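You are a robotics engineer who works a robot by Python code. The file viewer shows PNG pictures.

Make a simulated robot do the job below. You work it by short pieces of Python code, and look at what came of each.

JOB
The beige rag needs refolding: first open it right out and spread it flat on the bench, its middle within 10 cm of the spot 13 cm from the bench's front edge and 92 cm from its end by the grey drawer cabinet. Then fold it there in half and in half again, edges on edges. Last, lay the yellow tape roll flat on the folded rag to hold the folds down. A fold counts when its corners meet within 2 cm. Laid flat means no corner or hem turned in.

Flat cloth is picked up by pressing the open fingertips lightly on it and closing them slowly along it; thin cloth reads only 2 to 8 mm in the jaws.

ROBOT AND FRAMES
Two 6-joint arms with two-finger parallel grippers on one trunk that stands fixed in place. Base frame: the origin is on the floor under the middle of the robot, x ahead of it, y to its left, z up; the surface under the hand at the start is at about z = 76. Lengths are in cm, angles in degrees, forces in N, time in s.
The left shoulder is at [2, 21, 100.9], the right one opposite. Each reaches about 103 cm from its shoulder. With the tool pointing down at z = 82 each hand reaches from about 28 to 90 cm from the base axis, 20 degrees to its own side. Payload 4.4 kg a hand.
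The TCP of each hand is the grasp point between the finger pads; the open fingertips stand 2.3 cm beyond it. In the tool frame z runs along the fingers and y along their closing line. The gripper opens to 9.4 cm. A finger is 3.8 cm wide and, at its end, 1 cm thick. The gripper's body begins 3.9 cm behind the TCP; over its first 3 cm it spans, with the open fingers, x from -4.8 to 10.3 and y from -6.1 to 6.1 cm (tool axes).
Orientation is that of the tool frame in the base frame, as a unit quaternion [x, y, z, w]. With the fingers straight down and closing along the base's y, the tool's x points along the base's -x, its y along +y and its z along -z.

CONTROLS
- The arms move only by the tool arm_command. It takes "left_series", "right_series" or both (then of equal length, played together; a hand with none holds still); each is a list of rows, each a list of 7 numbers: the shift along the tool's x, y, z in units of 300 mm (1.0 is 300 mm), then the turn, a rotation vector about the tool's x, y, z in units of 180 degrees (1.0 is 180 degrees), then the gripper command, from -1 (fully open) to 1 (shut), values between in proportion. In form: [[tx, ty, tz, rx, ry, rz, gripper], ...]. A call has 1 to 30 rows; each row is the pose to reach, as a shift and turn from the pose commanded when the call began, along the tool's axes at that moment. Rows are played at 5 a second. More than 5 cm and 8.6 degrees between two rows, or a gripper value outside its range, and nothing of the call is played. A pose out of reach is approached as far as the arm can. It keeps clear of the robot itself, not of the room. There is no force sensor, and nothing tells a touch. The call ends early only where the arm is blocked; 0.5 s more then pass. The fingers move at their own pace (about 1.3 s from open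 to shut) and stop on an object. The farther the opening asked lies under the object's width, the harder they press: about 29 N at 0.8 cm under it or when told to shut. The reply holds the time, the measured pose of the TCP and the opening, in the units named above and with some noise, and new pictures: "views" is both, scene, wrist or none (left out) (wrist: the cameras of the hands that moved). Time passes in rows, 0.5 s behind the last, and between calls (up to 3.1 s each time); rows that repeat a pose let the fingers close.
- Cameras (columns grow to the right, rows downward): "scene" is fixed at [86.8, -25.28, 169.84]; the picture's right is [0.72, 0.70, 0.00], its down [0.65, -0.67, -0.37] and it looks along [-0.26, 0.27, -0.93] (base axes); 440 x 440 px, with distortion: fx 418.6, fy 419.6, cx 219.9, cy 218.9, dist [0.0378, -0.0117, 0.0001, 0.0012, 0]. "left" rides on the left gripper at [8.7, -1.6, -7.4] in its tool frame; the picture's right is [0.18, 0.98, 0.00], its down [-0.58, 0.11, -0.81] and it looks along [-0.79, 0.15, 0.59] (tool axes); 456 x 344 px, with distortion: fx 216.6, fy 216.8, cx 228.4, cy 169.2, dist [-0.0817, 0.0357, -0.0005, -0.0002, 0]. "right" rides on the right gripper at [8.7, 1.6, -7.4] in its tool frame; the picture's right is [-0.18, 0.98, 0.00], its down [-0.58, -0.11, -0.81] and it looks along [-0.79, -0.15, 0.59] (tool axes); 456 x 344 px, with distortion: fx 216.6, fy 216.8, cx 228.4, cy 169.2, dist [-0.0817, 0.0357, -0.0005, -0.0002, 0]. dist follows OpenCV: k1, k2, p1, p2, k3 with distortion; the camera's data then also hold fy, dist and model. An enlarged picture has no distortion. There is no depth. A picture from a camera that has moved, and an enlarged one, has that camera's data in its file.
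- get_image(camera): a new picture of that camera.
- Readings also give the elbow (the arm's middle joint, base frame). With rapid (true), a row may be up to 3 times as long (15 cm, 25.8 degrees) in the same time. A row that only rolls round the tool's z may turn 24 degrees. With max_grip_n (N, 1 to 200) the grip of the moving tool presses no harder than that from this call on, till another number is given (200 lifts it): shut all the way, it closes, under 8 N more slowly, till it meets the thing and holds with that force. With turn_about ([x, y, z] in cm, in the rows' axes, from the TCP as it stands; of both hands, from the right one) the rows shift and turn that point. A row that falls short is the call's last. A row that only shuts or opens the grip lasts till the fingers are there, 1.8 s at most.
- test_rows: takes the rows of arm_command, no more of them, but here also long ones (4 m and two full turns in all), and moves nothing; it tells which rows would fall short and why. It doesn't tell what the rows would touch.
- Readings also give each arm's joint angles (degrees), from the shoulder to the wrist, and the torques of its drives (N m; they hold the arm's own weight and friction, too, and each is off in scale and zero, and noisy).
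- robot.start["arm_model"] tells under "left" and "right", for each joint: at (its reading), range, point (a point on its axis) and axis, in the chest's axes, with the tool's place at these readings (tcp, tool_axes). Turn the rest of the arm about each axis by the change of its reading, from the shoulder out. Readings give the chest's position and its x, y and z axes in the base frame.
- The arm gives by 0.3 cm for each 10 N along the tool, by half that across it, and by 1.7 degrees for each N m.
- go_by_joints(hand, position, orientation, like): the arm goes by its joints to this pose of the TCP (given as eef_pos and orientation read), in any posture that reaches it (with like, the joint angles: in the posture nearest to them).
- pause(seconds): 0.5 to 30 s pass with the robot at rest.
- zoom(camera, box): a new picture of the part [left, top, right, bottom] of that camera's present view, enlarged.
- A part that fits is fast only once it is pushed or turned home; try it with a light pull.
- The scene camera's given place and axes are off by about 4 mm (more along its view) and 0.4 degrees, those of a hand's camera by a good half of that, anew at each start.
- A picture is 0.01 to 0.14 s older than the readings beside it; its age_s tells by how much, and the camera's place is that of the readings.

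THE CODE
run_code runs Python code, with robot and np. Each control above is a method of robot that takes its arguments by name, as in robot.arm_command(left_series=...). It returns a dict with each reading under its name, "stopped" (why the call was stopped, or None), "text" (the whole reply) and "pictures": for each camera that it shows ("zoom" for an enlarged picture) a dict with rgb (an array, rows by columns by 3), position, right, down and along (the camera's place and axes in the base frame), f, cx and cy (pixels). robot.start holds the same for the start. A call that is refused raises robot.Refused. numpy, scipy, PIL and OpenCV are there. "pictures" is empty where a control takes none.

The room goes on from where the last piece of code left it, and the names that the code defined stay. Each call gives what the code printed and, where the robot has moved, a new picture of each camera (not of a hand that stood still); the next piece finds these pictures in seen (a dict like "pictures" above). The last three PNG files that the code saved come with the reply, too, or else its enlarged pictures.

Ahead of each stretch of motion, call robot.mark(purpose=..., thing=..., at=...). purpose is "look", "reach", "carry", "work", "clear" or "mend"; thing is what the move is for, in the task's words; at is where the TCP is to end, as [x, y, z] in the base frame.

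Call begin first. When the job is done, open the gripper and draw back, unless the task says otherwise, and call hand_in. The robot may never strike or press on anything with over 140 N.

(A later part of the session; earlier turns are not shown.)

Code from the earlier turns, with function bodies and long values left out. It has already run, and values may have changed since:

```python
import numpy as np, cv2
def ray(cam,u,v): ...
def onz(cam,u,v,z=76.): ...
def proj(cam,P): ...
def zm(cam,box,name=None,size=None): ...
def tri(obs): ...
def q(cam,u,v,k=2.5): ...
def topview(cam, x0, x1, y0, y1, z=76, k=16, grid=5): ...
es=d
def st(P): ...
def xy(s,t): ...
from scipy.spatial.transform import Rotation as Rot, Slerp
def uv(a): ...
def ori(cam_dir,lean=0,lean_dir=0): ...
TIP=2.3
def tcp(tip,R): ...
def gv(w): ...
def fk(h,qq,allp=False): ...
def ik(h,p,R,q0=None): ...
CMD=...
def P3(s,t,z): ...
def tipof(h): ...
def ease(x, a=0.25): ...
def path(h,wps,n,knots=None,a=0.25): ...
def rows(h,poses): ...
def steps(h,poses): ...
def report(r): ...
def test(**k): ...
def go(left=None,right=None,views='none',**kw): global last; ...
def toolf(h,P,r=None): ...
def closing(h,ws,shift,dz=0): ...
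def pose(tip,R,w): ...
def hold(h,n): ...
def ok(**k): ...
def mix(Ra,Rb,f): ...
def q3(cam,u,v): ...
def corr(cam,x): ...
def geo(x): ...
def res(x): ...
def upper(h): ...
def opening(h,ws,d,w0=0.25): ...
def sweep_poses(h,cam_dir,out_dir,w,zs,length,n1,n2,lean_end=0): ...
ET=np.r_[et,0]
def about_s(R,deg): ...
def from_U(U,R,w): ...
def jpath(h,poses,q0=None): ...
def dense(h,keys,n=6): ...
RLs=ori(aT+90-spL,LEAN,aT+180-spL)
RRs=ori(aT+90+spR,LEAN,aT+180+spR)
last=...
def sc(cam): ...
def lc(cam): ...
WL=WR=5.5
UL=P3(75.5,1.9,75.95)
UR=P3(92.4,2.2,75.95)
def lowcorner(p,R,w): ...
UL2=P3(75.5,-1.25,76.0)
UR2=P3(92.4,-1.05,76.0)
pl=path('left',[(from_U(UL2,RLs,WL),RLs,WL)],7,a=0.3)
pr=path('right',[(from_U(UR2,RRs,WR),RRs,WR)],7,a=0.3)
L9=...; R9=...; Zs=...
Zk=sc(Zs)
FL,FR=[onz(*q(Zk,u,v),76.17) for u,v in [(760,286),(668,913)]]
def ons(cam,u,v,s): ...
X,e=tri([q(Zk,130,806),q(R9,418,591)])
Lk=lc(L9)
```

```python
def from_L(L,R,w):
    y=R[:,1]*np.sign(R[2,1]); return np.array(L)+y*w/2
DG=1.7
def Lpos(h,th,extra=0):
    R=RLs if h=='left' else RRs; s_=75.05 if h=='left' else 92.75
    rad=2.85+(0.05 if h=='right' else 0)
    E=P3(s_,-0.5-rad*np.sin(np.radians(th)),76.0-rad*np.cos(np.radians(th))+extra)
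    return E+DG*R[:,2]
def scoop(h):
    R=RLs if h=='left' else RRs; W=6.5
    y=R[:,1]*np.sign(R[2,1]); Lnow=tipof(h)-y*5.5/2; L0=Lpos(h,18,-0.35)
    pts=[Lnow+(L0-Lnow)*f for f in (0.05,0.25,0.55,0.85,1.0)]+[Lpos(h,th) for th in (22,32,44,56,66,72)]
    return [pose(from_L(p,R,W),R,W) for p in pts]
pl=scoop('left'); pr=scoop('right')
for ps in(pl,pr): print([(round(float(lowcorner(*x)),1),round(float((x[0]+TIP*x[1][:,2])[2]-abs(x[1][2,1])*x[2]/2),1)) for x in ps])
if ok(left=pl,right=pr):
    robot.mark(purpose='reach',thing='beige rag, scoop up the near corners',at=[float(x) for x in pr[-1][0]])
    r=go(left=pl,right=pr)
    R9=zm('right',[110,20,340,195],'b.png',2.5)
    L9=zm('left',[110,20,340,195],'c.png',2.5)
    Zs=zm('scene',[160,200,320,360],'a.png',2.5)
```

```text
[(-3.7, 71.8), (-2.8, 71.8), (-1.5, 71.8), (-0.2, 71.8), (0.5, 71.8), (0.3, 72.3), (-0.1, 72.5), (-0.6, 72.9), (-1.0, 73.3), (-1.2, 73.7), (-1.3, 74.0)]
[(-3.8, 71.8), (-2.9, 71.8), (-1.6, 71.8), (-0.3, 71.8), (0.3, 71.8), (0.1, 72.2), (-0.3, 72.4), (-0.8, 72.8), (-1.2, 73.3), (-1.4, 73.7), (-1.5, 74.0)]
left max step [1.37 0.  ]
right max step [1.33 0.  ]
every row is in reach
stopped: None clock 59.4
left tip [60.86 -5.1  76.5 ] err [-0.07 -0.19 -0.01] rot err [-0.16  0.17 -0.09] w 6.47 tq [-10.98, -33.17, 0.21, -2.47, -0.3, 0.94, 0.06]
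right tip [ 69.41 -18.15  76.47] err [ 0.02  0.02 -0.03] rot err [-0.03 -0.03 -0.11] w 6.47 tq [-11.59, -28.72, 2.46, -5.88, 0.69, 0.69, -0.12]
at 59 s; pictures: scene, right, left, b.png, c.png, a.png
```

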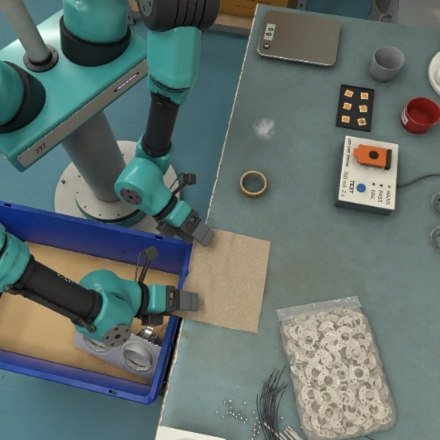

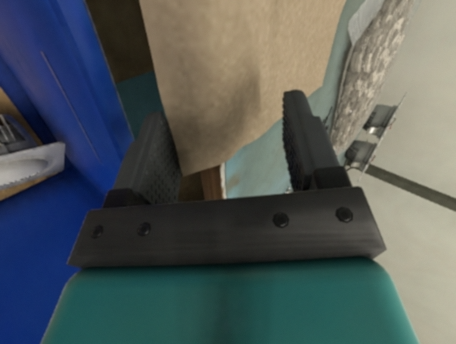

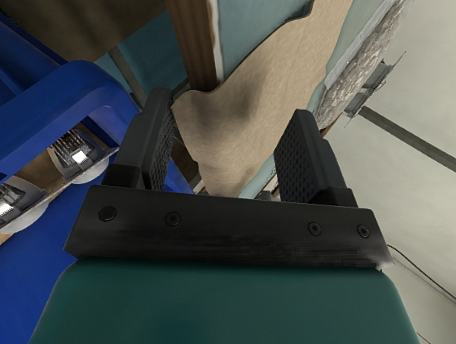

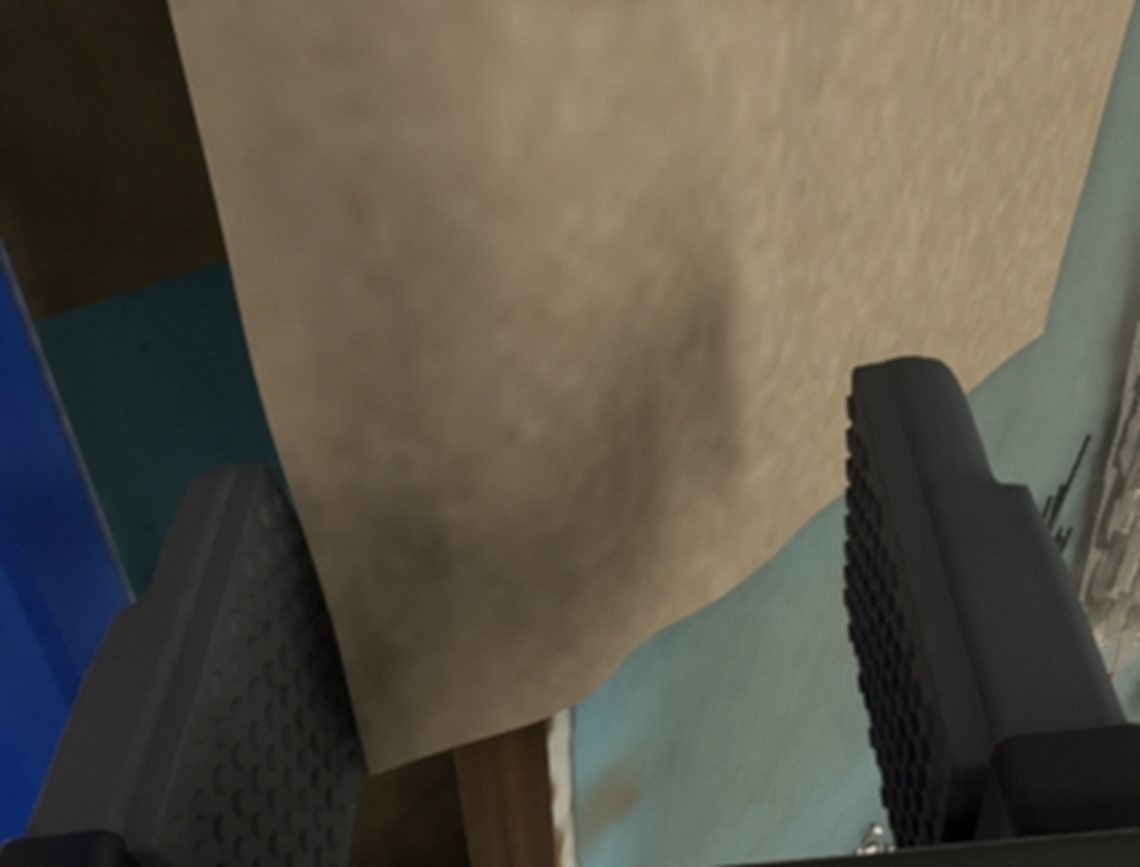

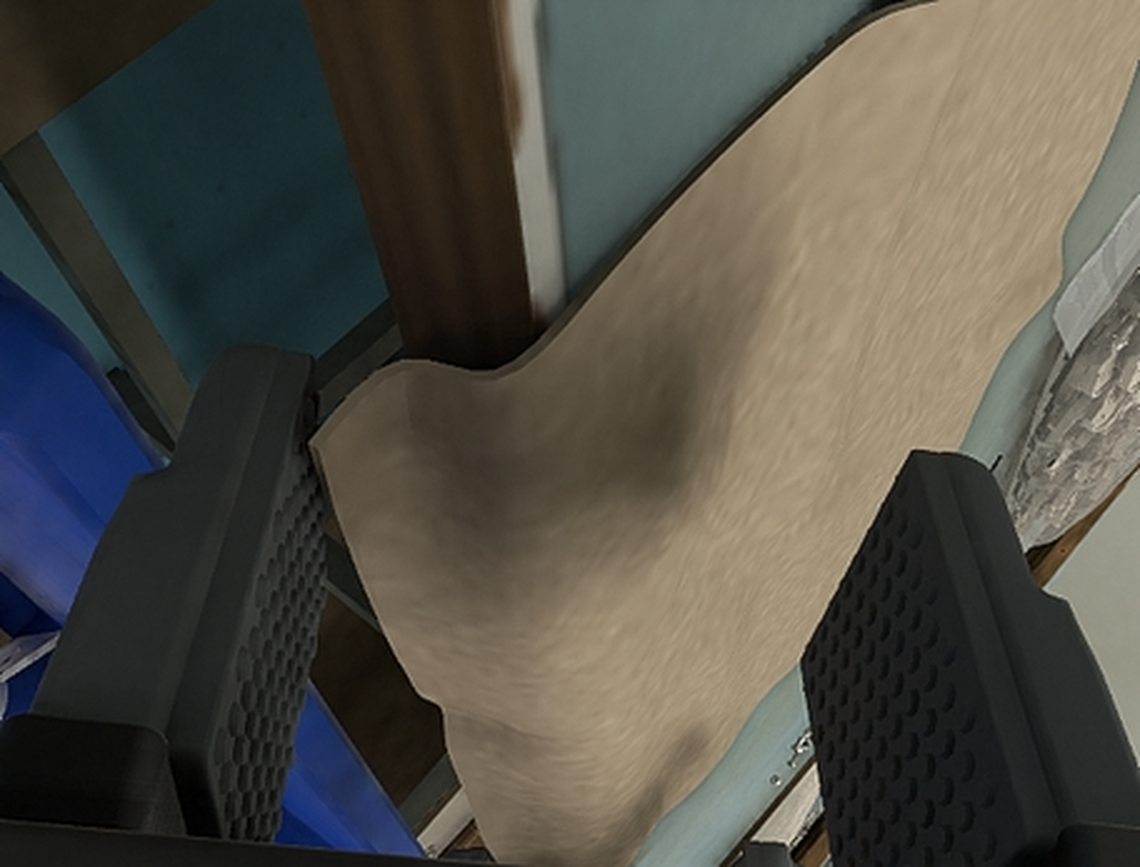

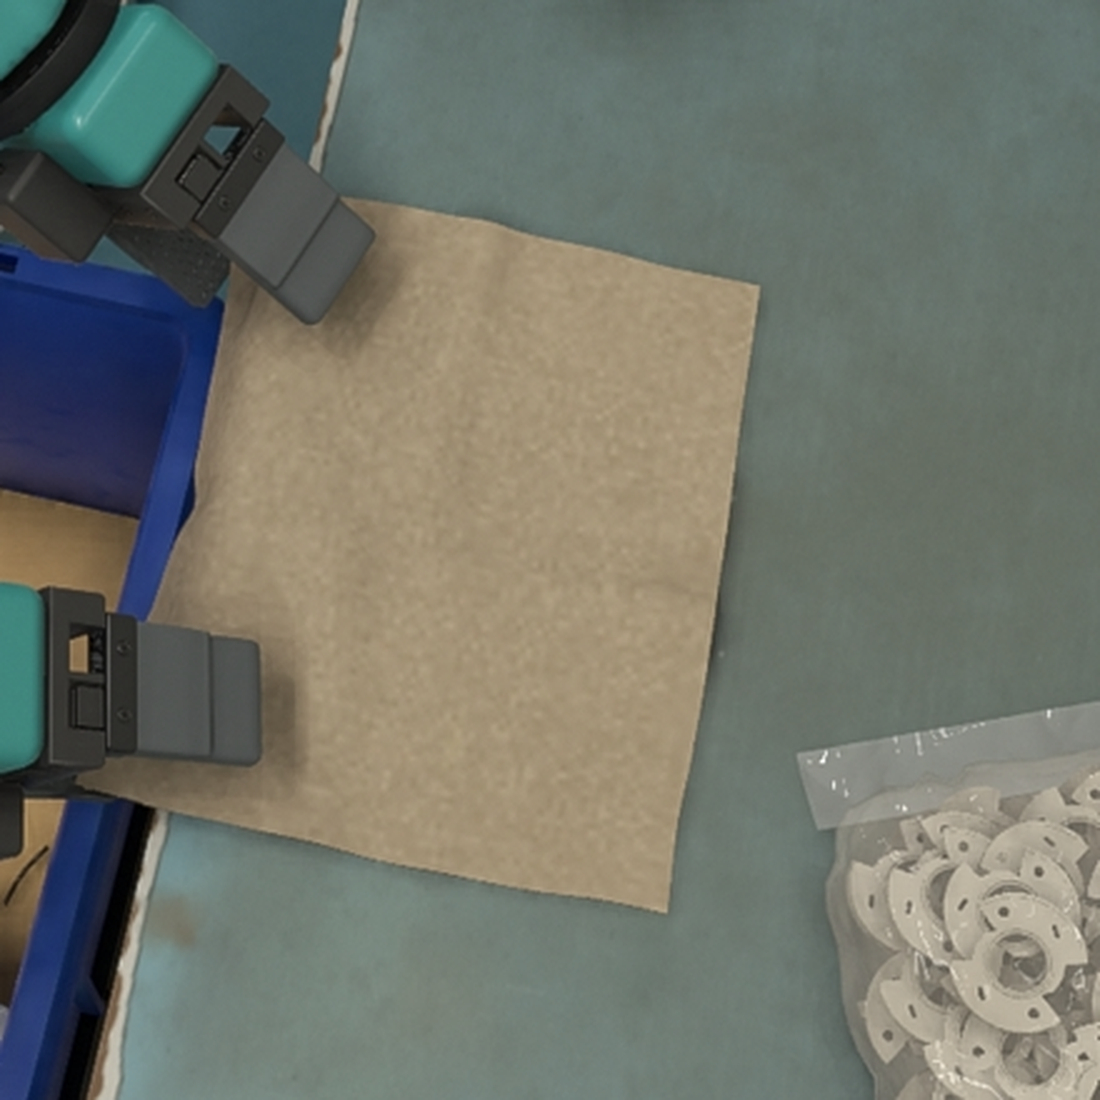

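```python
def onpad(h,cam,u,v,side):
    p,d=ray(*q(cam,u,v)); pt=toolf(h,p); dt=toolf(h,p+d)-pt; y=side*(last[h+'_grip_width']/2-0.1)
    X=pt+dt*(y-pt[1])/dt[1]; return np.r_[X[0],2.3-X[2]]
print('left (x, depth)',[onpad('left',lc(L9),u,v,-1) for u,v in [(311,443),(322,500),(332,545)]])
print('right',[onpad('right',R9,u,v,-1) for u,v in [(295,510),(320,590),(345,680),(370,774)]])
```

```text
left (x, depth) [array([2.02, 1.5 ]), array([0.83, 0.95]), array([-0.45,  0.31])]
right [array([1.36, 0.3 ]), array([0.45, 0.71]), array([-0.59,  1.28]), array([-1.72,  1.95])]
at 59 s; pictures: none, as the robot has not moved
```

```python
def scoop2(h):
    R=RLs if h=='left' else RRs
    sch=[(80,6.0),(88,5.2),(96,4.3),(104,3.4),(111,2.6),(117,1.8),(121,1.0),(123,0.0),(123,0.0)]
    return [pose(from_L(Lpos(h,th)+ET*0.15*min(1,(th-72)/30),R,max(w,0.15)),R,w) for th,w in sch]
pl=scoop2('left'); pr=scoop2('right')
for ps in(pl,pr): print([(round(float(lowcorner(*x)),1),round(float((x[0]+TIP*x[1][:,2])[2]-abs(x[1][2,1])*x[2]/2),1)) for x in ps])
if ok(left=pl,right=pr):
    robot.mark(purpose='reach',thing='beige rag, grip the near corners',at=[float(x) for x in pr[-1][0]])
    r=go(left=pl,right=pr)
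    R9=zm('right',[150,20,340,165],'b.png',2.5)
    L9=zm('left',[150,20,340,165],'c.png',2.5)
    Zs=zm('scene',[160,200,320,360],'a.png',2.5)
```

```text
[(-1.4, 74.4), (-1.4, 74.8), (-1.3, 75.2), (-1.2, 75.6), (-1.1, 75.9), (-1.0, 76.2), (-0.9, 76.4), (-0.8, 76.5), (-0.8, 76.5)]
[(-1.6, 74.4), (-1.6, 74.8), (-1.5, 75.2), (-1.4, 75.6), (-1.3, 75.9), (-1.2, 76.2), (-1.1, 76.4), (-1.0, 76.5), (-1.0, 76.5)]
left max step [0.33 0.  ]
right max step [0.33 0.  ]
every row is in reach
stopped: None clock 61.4
left tip [59.28 -5.07 76.44] err [-0.06  0.03 -0.07] rot err [-0.13  0.21 -0.17] w 0.27 tq [-10.55, -32.73, -0.01, -2.58, -0.43, 0.83, 0.08]
right tip [ 68.46 -19.31  76.52] err [ 0.08  0.08 -0.02] rot err [-0.03 -0.03 -0.11] w 0.19 tq [-10.77, -29.22, 2.55, -5.84, 0.79, 0.75, -0.22]
at 61 s; pictures: scene, right, left, b.png, c.png, a.png
```

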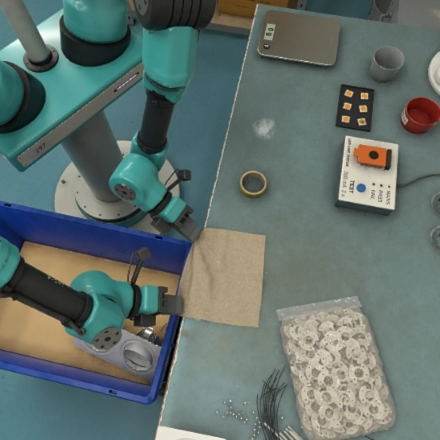

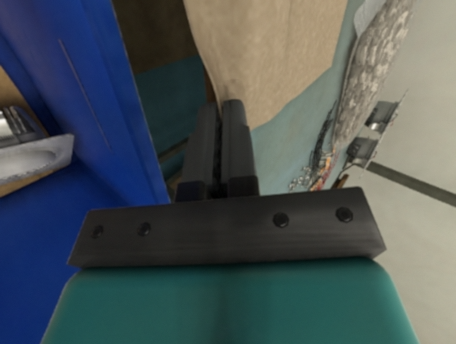

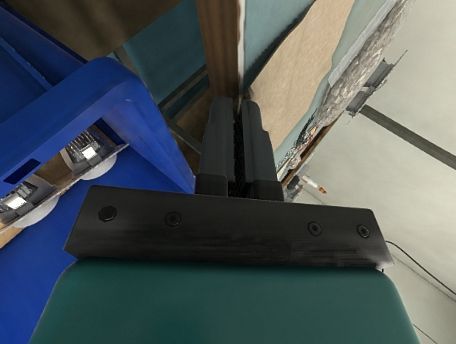

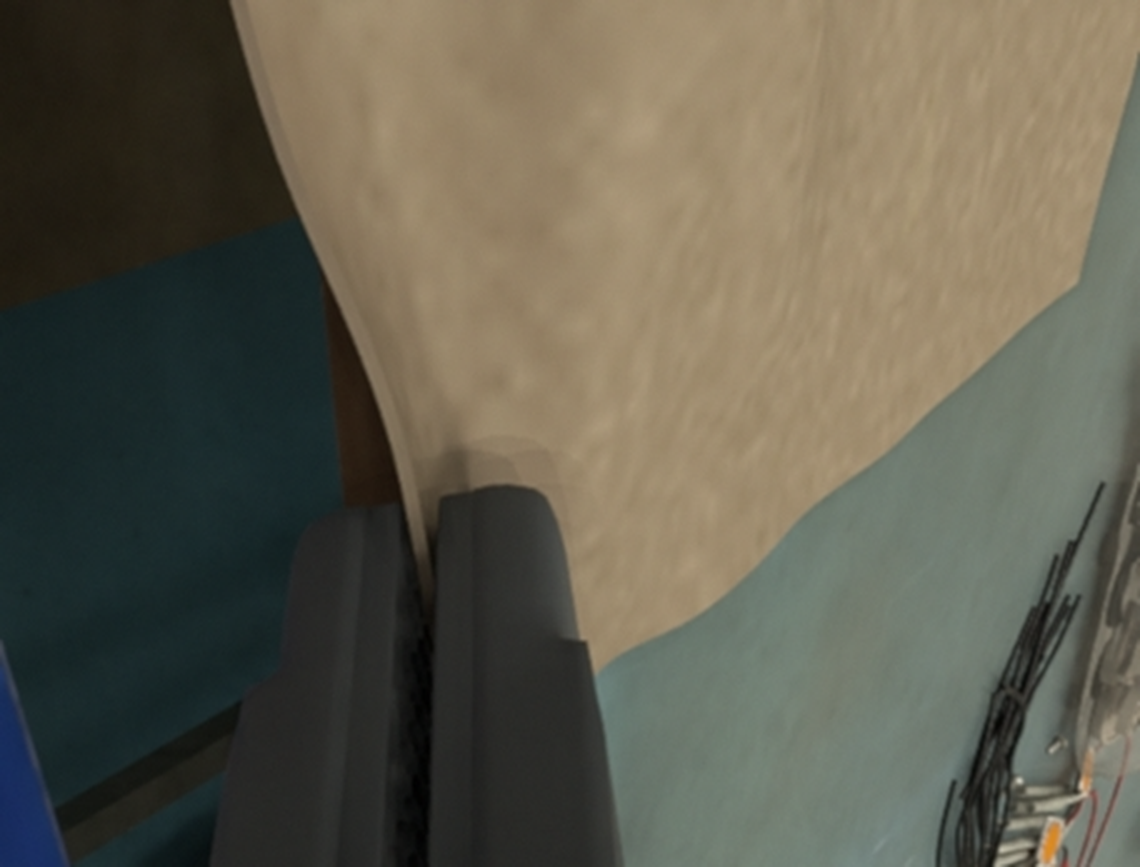

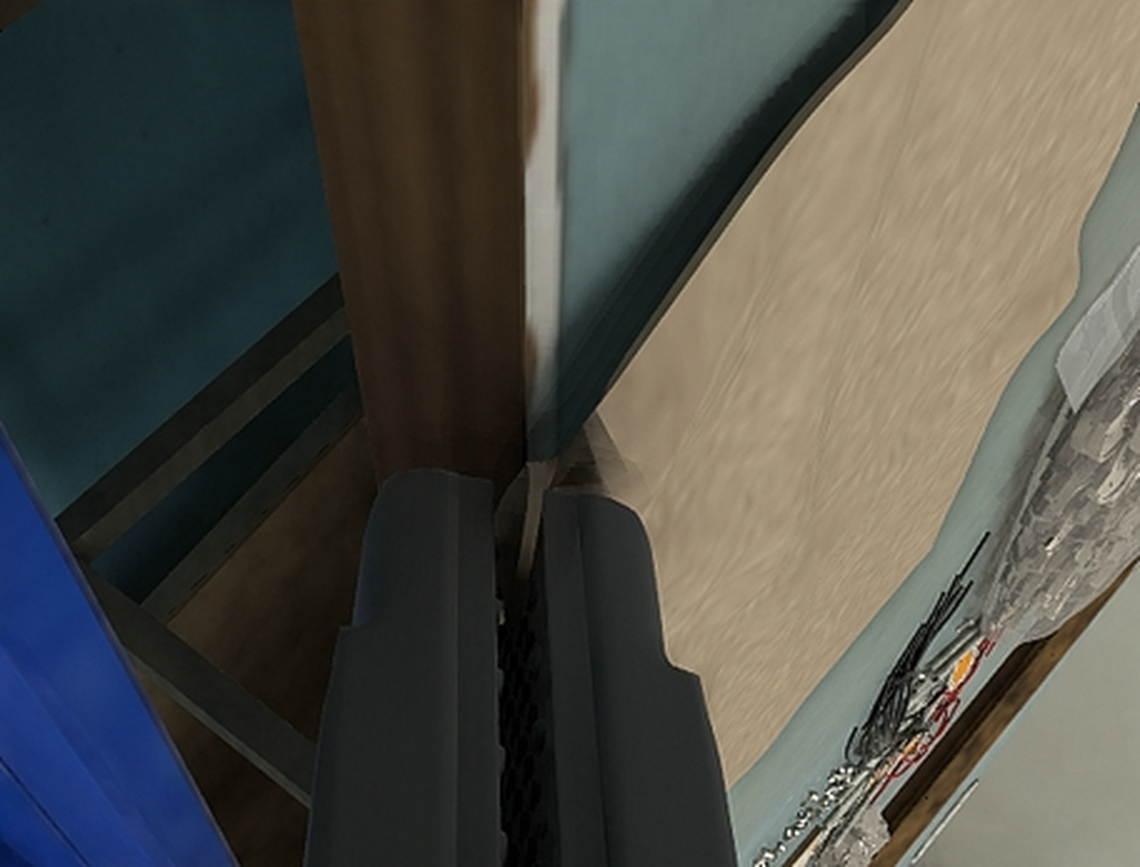

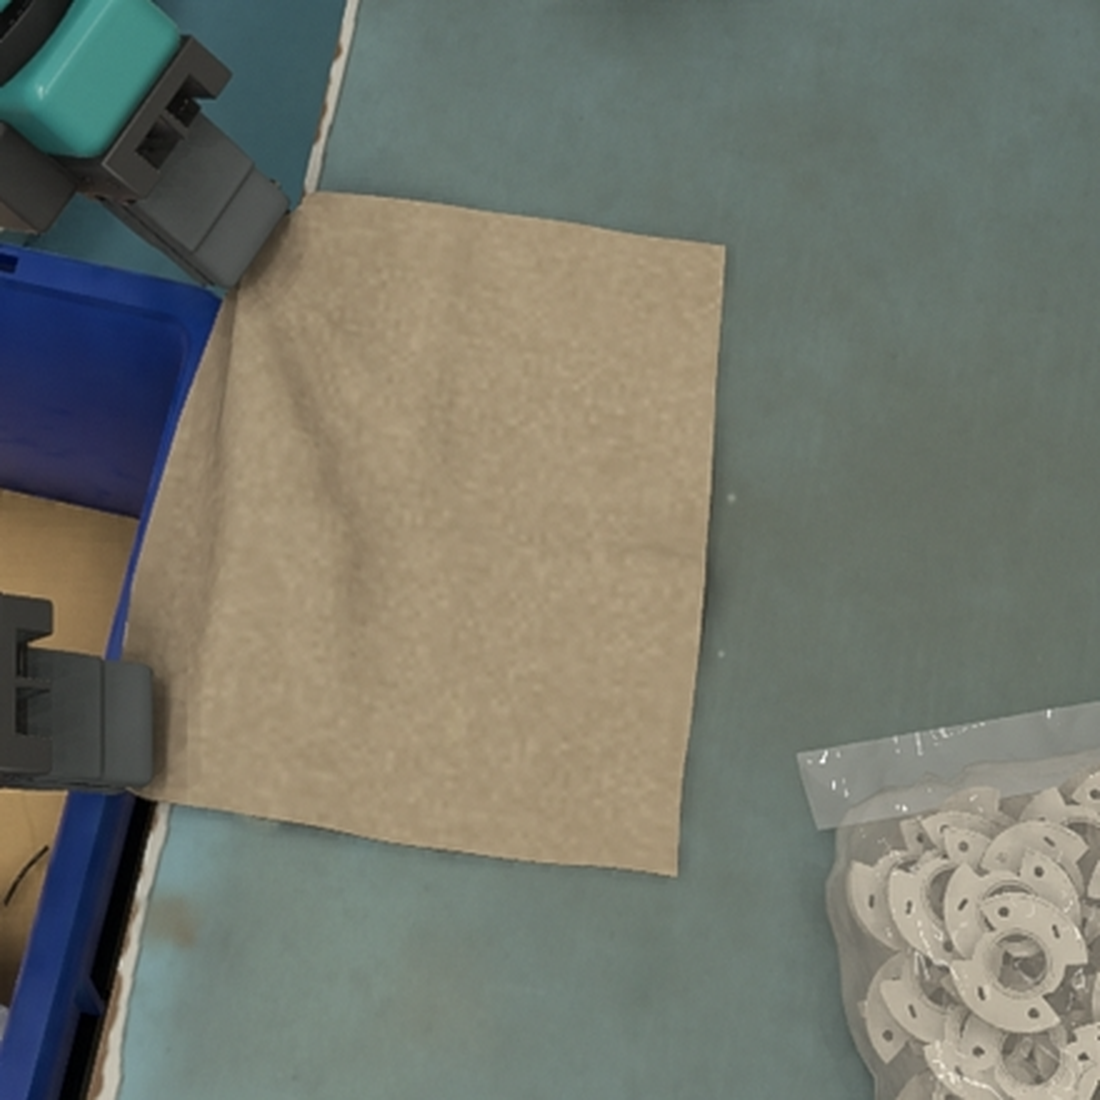

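```python
La=zm('left',[205,75,275,130],'a.png',2.5)
Zb2=zm('scene',[180,210,225,255],'b.png',2.2)
Ra=zm('right',[150,0,260,120],'c.png',2.5)
Zk=sc(Zs)
FL,FR=[onz(*q(Zk,u,v),76.17) for u,v in [(726,245),(678,877)]]; print('FL',st(FL),'FR',st(FR))
print('side L',st(onz(*q(Zk,312,193),76.6)),'side R',st(onz(*q(Zk,166,802),76.4)))
print('hem',[st(onz(*q(Zk,u,v),76.5)) for u,v in [(224,295),(180,420),(145,530),(122,655)]])
print(st(tipof('left')),st(tipof('right')))
```

```text
FL [72.08 14.6 ] FR [93.43 16.69]
side L [73.33  0.24] side R [94.56  0.24]
hem [array([77.56, -1.9 ]), array([82.18, -2.32]), array([86.09, -2.55]), array([90.28, -2.28])]
[75.51 -1.47] [92.42 -1.47]
at 61 s; pictures: a.png, b.png, c.png
```

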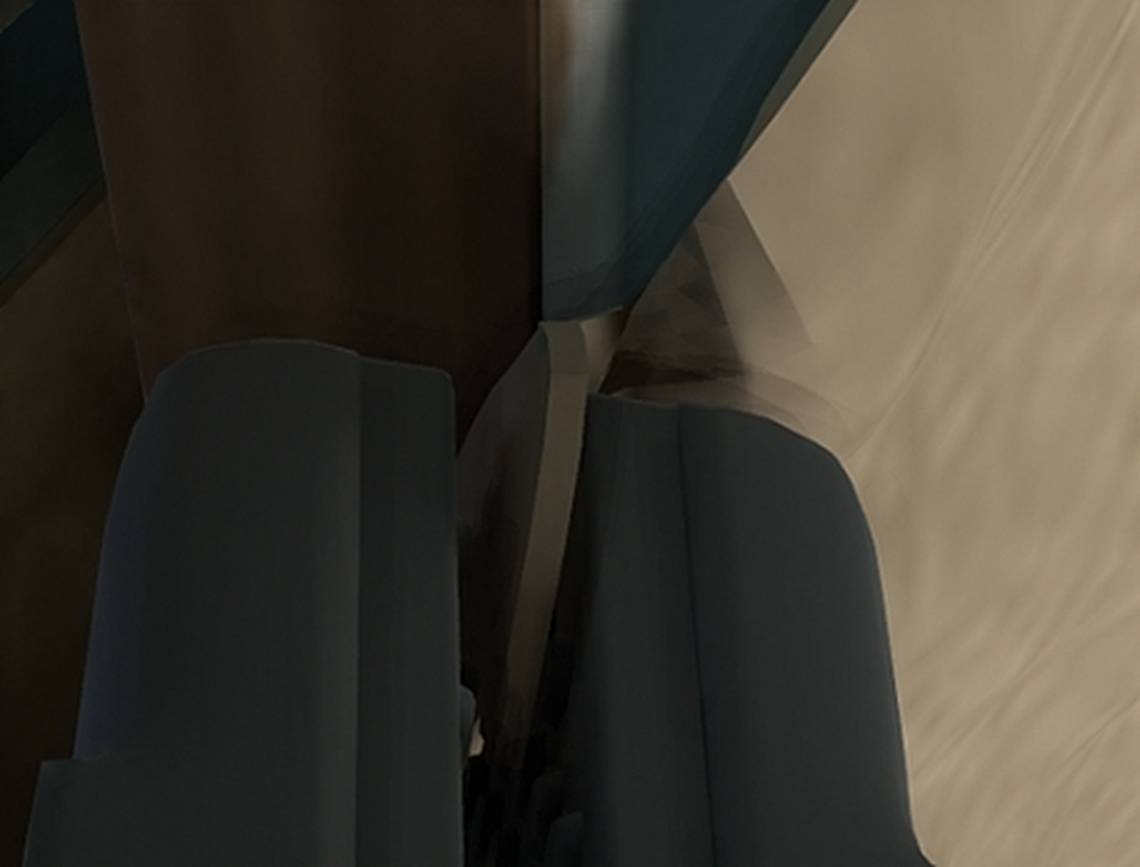

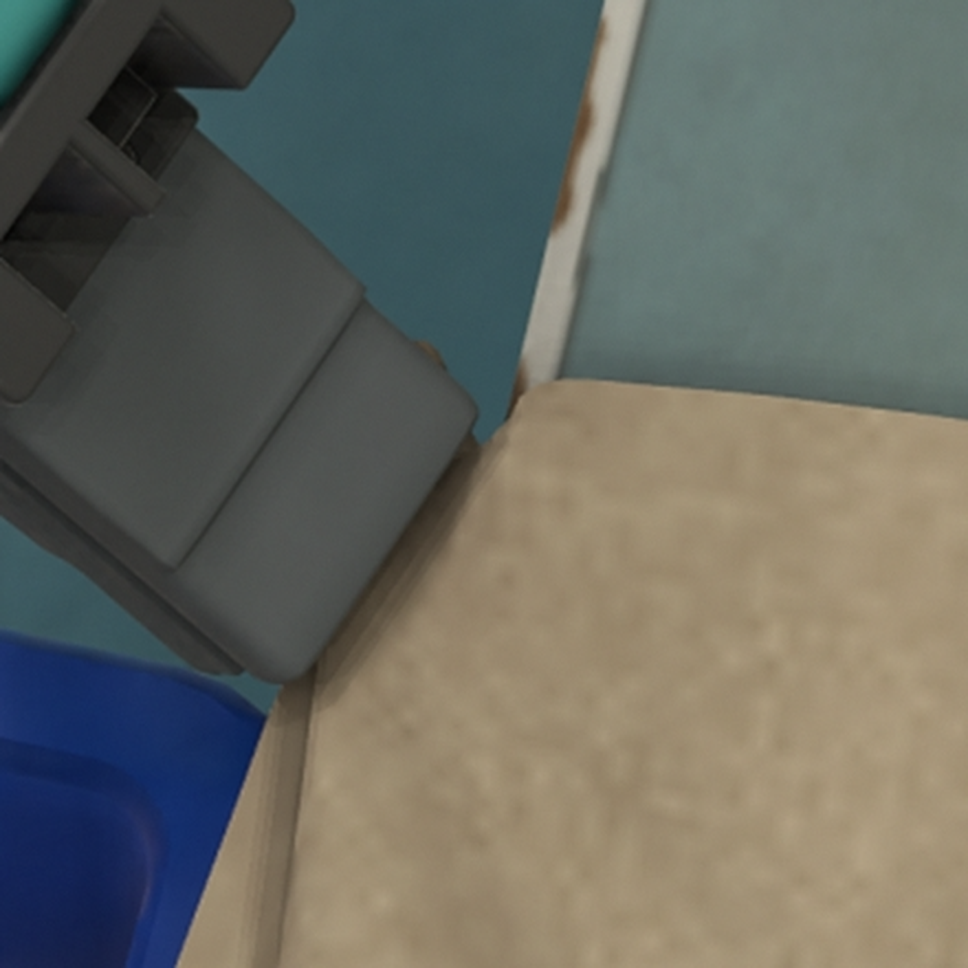

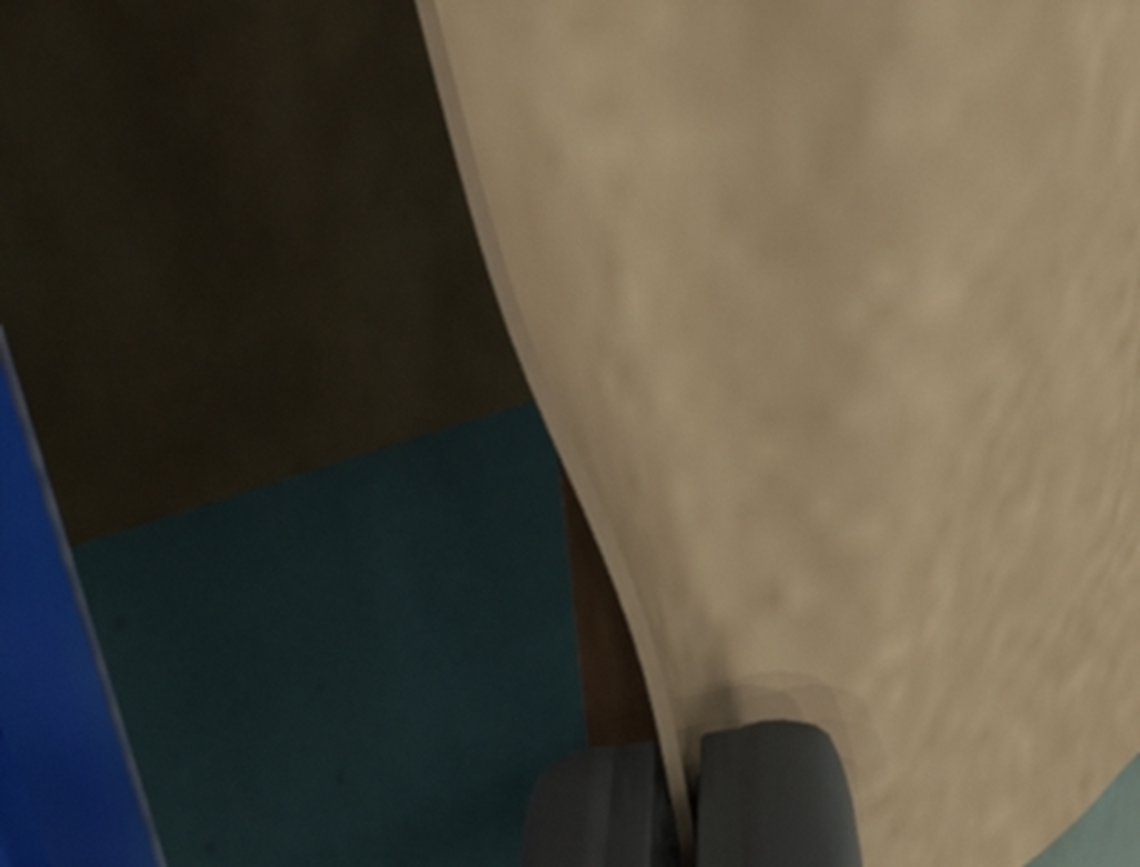

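```python
CL=np.array([2.0,0,-1.3]); CR=np.array([-1.85,0,-1.95])   # rag corners, from the fingertip centre, tool axes
def corner(h): return tipof(h)+CMD[h]['R']@(CL if h=='left' else CR)
print(st(corner('left')),st(corner('right')),np.linalg.norm(corner('left')-corner('right')))
def yaw(R,a): return Rot.from_euler('z',a,degrees=True).as_matrix()@R
def keyf(h,s_corner,t_exit,z_exit,a,yw):
    R=yaw(about_s(RLs if h=='left' else RRs,a),yw); c=CL if h=='left' else CR
    deep=R@np.array([c[0],0,0]); cs=(R@c)[:2]@es; ds=deep[:2]@es
    return (P3(s_corner-cs+ds,t_exit,z_exit)-deep,R,0)
kl=[keyf('left',73.2,0.0,79.6,8,0.5),keyf('left',72.8,3.0,82.4,20,2),keyf('left',72.4,7.0,82.7,34,4),keyf('left',72.2,10.3,80.9,45,5.5)]
kr=[keyf('right',94.45,1.0,79.6,8,0.5),keyf('right',94.1,4.3,82.2,20,2),keyf('right',93.7,8.6,82.4,34,4),keyf('right',93.4,11.9,80.7,45,5.5)]
kn=[.24,.5,.76,1]
pl=path('left',kl,16,knots=kn,a=0.2); pr=path('right',kr,16,knots=kn,a=0.2)
print([round(float(np.linalg.norm(a[0]+a[1]@(CL+[0,0,TIP])-b[0]-b[1]@(CR+[0,0,TIP]))),1) for a,b in zip(pl,pr)])
fl=keyf('left',72.2,12.8,77.0,54,5.5); fr=keyf('right',93.4,14.25,77.0,54,5.5)
for h,ps in(('left',pl+[pose(*fl)]),('right',pr+[pose(*fr)])):
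    Q,em=jpath(h,ps); print(h,np.round(Q[:,3:]).T,em)
ok(left=pl+[pose(*fl)],right=pr+[pose(*fr)])
```

```text
[73.29 -1.72] [94.58 -2.47] 21.305691851696416
[21.3, 21.3, 21.3, 21.3, 21.3, 21.3, 21.3, 21.3, 21.3, 21.4, 21.4, 21.3, 21.3, 21.3, 21.3, 21.3]
left [[ 123.  124.  124.  124.  123.  123.  122.  120.  119.  117.  114.  111.
   107.  104.  101.  100.   87.]
 [-133. -132. -131. -130. -128. -125. -122. -118. -112. -104.  -92.  -78.
   -61.  -47.  -40.  -37.  -11.]
 [  61.   59.   56.   53.   48.   43.   39.   34.   29.   25.   21.   19.
    19.   20.   21.   21.   30.]
 [  72.   72.   71.   70.   68.   65.   62.   58.   53.   46.   35.   22.
     7.   -6.  -13.  -15.  -41.]] 6.093434200163478e-11
right [[ 94.  94.  94.  93.  92.  92.  91.  89.  86.  82.  78.  73.  68.  63.
   60.  59.  38.]
 [ 82.  78.  71.  61.  49.  34.  22.  13.   5.  -0.  -4.  -6.  -8.  -9.
  -10. -10. -13.]
 [ 24.  23.  21.  19.  19.  19.  21.  24.  28.  34.  40.  46.  51.  56.
   59.  60.  76.]
 [-49. -44. -35. -23.  -9.   8.  22.  32.  41.  47.  51.  54.  56.  57.
   57.  58.  59.]] 5.384180022130893e-11
left max step [4.83 9.  ]
right max step [4.58 9.  ]
every row is in reach
at 61 s; pictures: scene
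```

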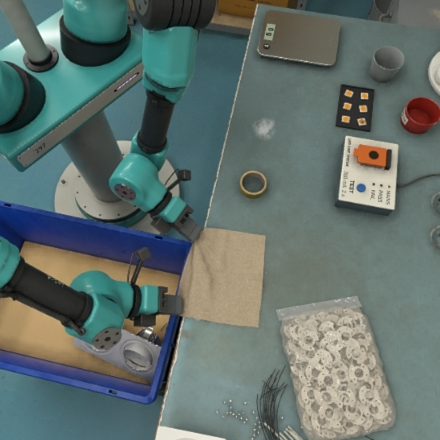

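```python
pl=path('left',kl,18,knots=kn,a=0.2); pr=path('right',kr,18,knots=kn,a=0.2)
if ok(left=pl,right=pr):
    robot.mark(purpose='work',thing='beige rag, first fold',at=[float(x) for x in pose(*fr)[0]])
    r=go(left=pl,right=pr)
    R9=zm('right',[120,0,400,210],'b.png',2.5)
    L9=zm('left',[120,0,400,210],'c.png',2.5)
    Zs=zm('scene',[160,200,320,360],'a.png',2.5)
```

```text
left max step [1.38 3.78]
right max step [1.36 3.78]
every row is in reach
stopped: None clock 65.5
left tip [68.5   1.92 81.24] err [ 0.02 -0.03 -0.14] rot err [ 0.2  -0.29 -0.09] w 0.26 tq [-13.05, -35.48, 0.14, -6.81, -0.65, -0.4, 0.14]
right tip [ 78.69 -11.55  81.14] err [ 0.03 -0.02  0.13] rot err [-0.15 -0.28  0.13] w 0.19 tq [-13.31, -34.19, 2.79, -9.1, -0.62, -0.01, -0.18]
at 66 s; pictures: scene, right, left, b.png, c.png, a.png
```

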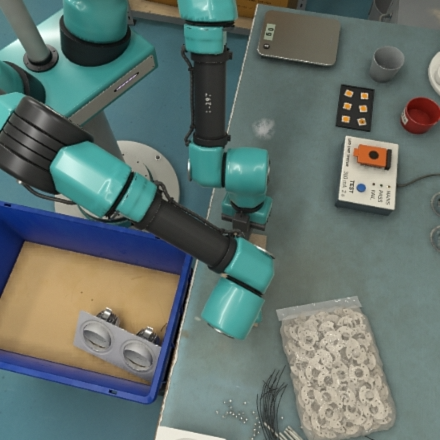

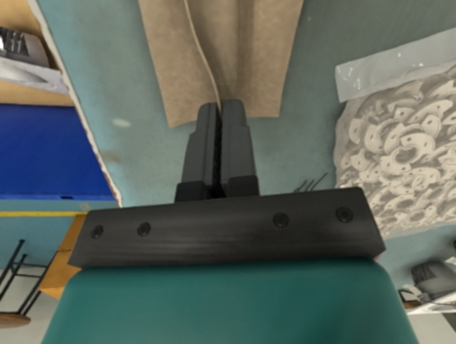

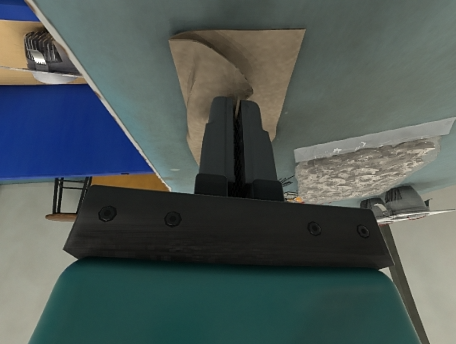

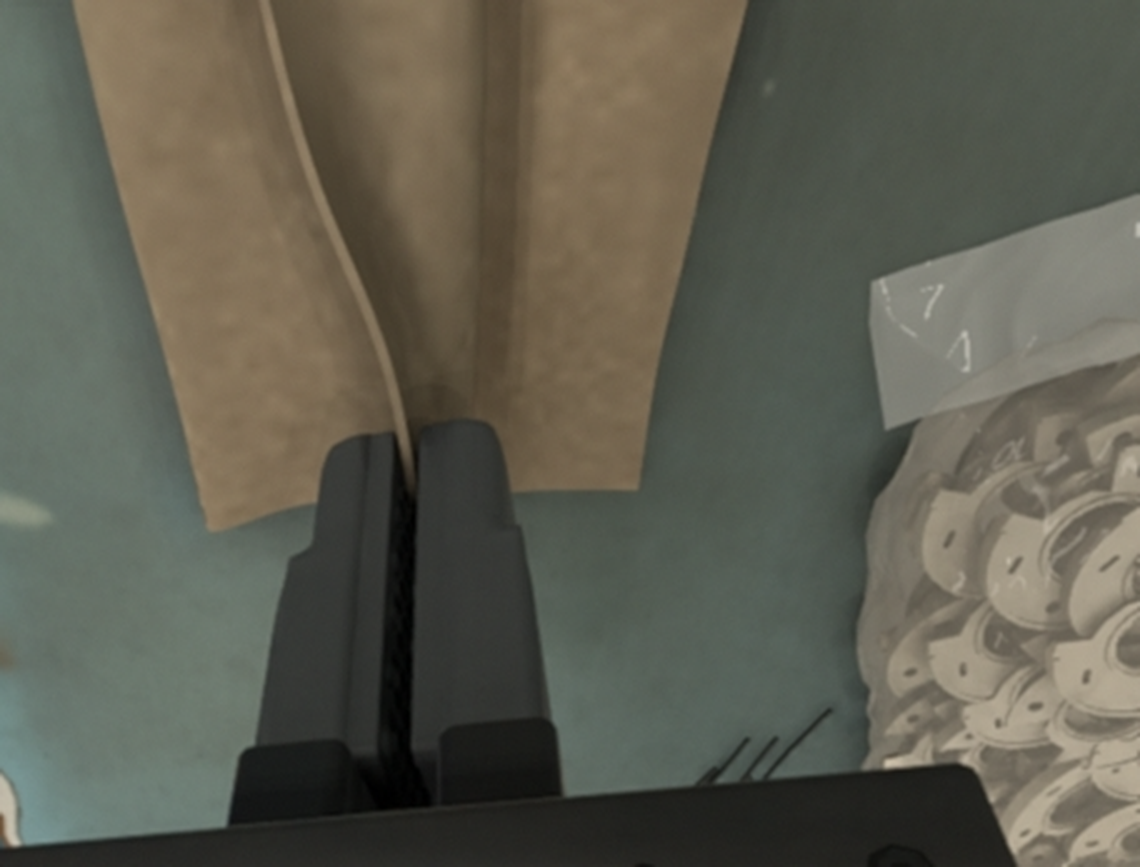

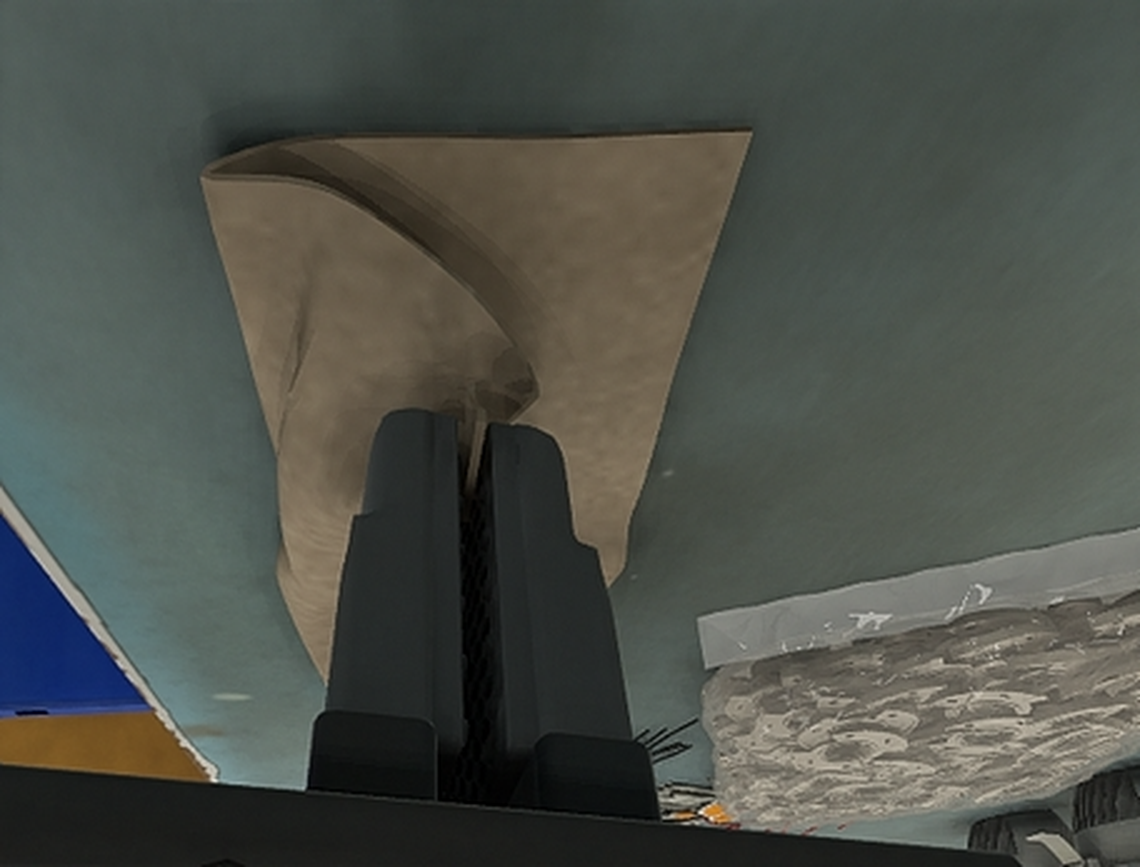

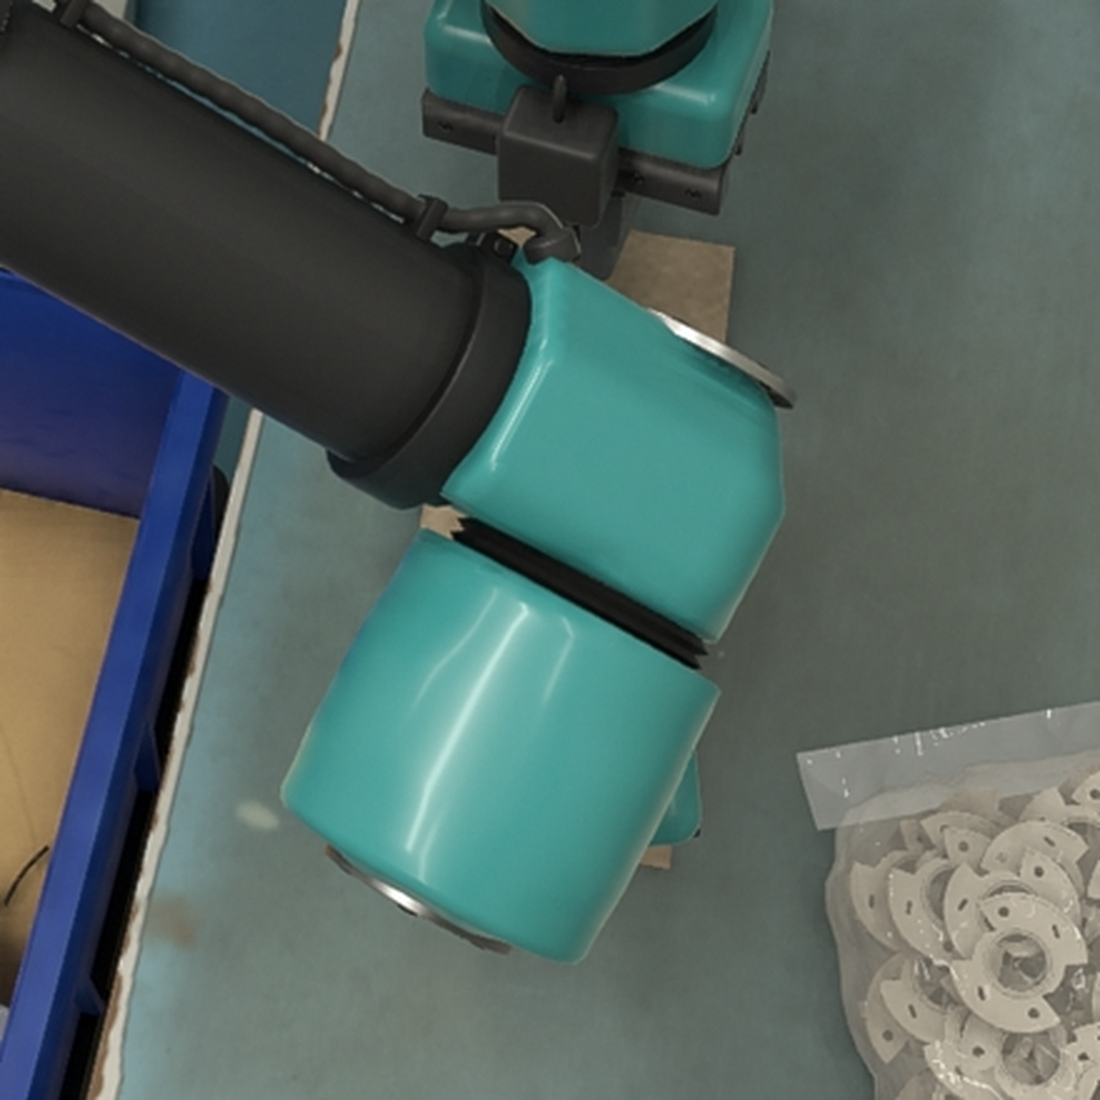

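```python
Zk=sc(Zs); Lk=lc(L9)
print('FL',st(onz(*q(Lk,752,130),76.13)),st(onz(*q(Zk,735,246),76.13)),'FR',st(onz(*q(R9,639,490),76.13)),st(onz(*q(Zk,669,868),76.13)))
for z_ in (76.5,77): print('fold L',st(onz(*q(Lk,202,178),z_)),'fold R',st(onz(*q(R9,210,530),z_)))
for u,v in [(300,181),(400,232),(500,320),(538,390),(510,420),(480,410),(470,490)]:
    print('L side',(u,v),[ons(*q(Lk,u,v),s_)[1:] for s_ in (72.0,72.4)])
print(st(corner('left')),corner('left')[2],st(corner('right')),corner('right')[2])
La=zm('left',[205,60,275,130],'a.png',2.5)
```

```text
FL [72.19 14.94] [72.04 14.91] FR [93.21 16.07] [93.21 16.37]
fold L [72.67  6.66] fold R [94.24  6.96]
fold L [72.29  6.75] fold R [93.92  7.05]
L side (300, 181) [array([ 8.16, 77.45]), array([ 8.12, 76.92])]
L side (400, 232) [array([ 9.48, 78.43]), array([ 9.51, 77.95])]
L side (500, 320) [array([10.69, 80.  ]), array([10.77, 79.59])]
L side (538, 390) [array([11.05, 81.14]), array([11.16, 80.79])]
L side (510, 420) [array([10.66, 81.59]), array([10.74, 81.26])]
L side (480, 410) [array([10.3 , 81.43]), array([10.37, 81.09])]
L side (470, 490) [array([10.08, 82.59]), array([10.14, 82.3 ])]
[72.2 10.2] 82.15258599071193 [93.4 11.8] 82.61120402669604
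at 66 s; pictures: a.png
```

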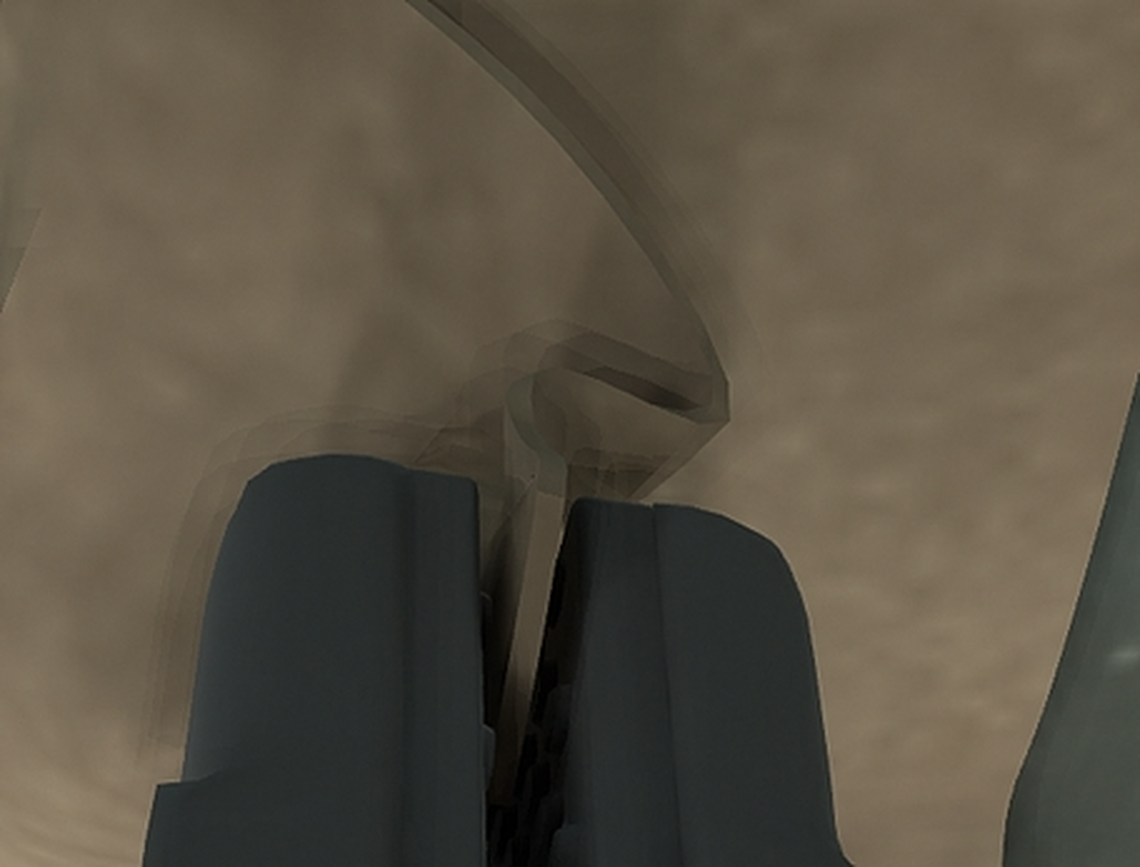

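```python
kl=[keyf('left',72.6,7.0,81.9,36,5),keyf('left',73.0,3.0,80.4,24,4)]
kr=[keyf('right',93.6,9.4,82.0,37,5),keyf('right',93.9,5.8,82.2,26,4)]
pl=path('left',kl,9,knots=[.48,1],a=0.3); pr=path('right',kr,9,knots=[.48,1],a=0.3)
print([round(float(np.linalg.norm(a[0]+a[1]@(CL+[0,0,TIP])-b[0]-b[1]@(CR+[0,0,TIP]))),1) for a,b in zip(pl,pr)])
if ok(left=pl,right=pr):
    robot.mark(purpose='mend',thing='beige rag, move the fold line to the middle',at=[float(x) for x in pl[-1][0]])
    r=go(left=pl,right=pr)
    R9=zm('right',[120,0,400,210],'b.png',2.5)
    L9=zm('left',[150,0,380,175],'c.png',2.5)
    Zs=zm('scene',[160,200,320,360],'a.png',2.5)
```

```text
[21.3, 21.2, 21.2, 21.2, 21.1, 21.1, 21.1, 21.2, 21.2]
left max step [1.43 3.68]
right max step [1.19 3.37]
every row is in reach
stopped: None clock 67.8
left tip [62.54 -2.76 80.77] err [ 0.   -0.04  0.1 ] rot err [-0.26  0.2   0.15] w 0.26 tq [-11.57, -31.91, -0.1, -5.34, -0.25, 0.25, 0.04]
right tip [ 73.73 -15.3   82.42] err [ 0.04 -0.11  0.03] rot err [0.11 0.24 0.01] w 0.19 tq [-12.01, -29.52, 2.63, -8.24, -0.43, -0.16, -0.12]
at 68 s; pictures: scene, right, left, b.png, c.png, a.png
```

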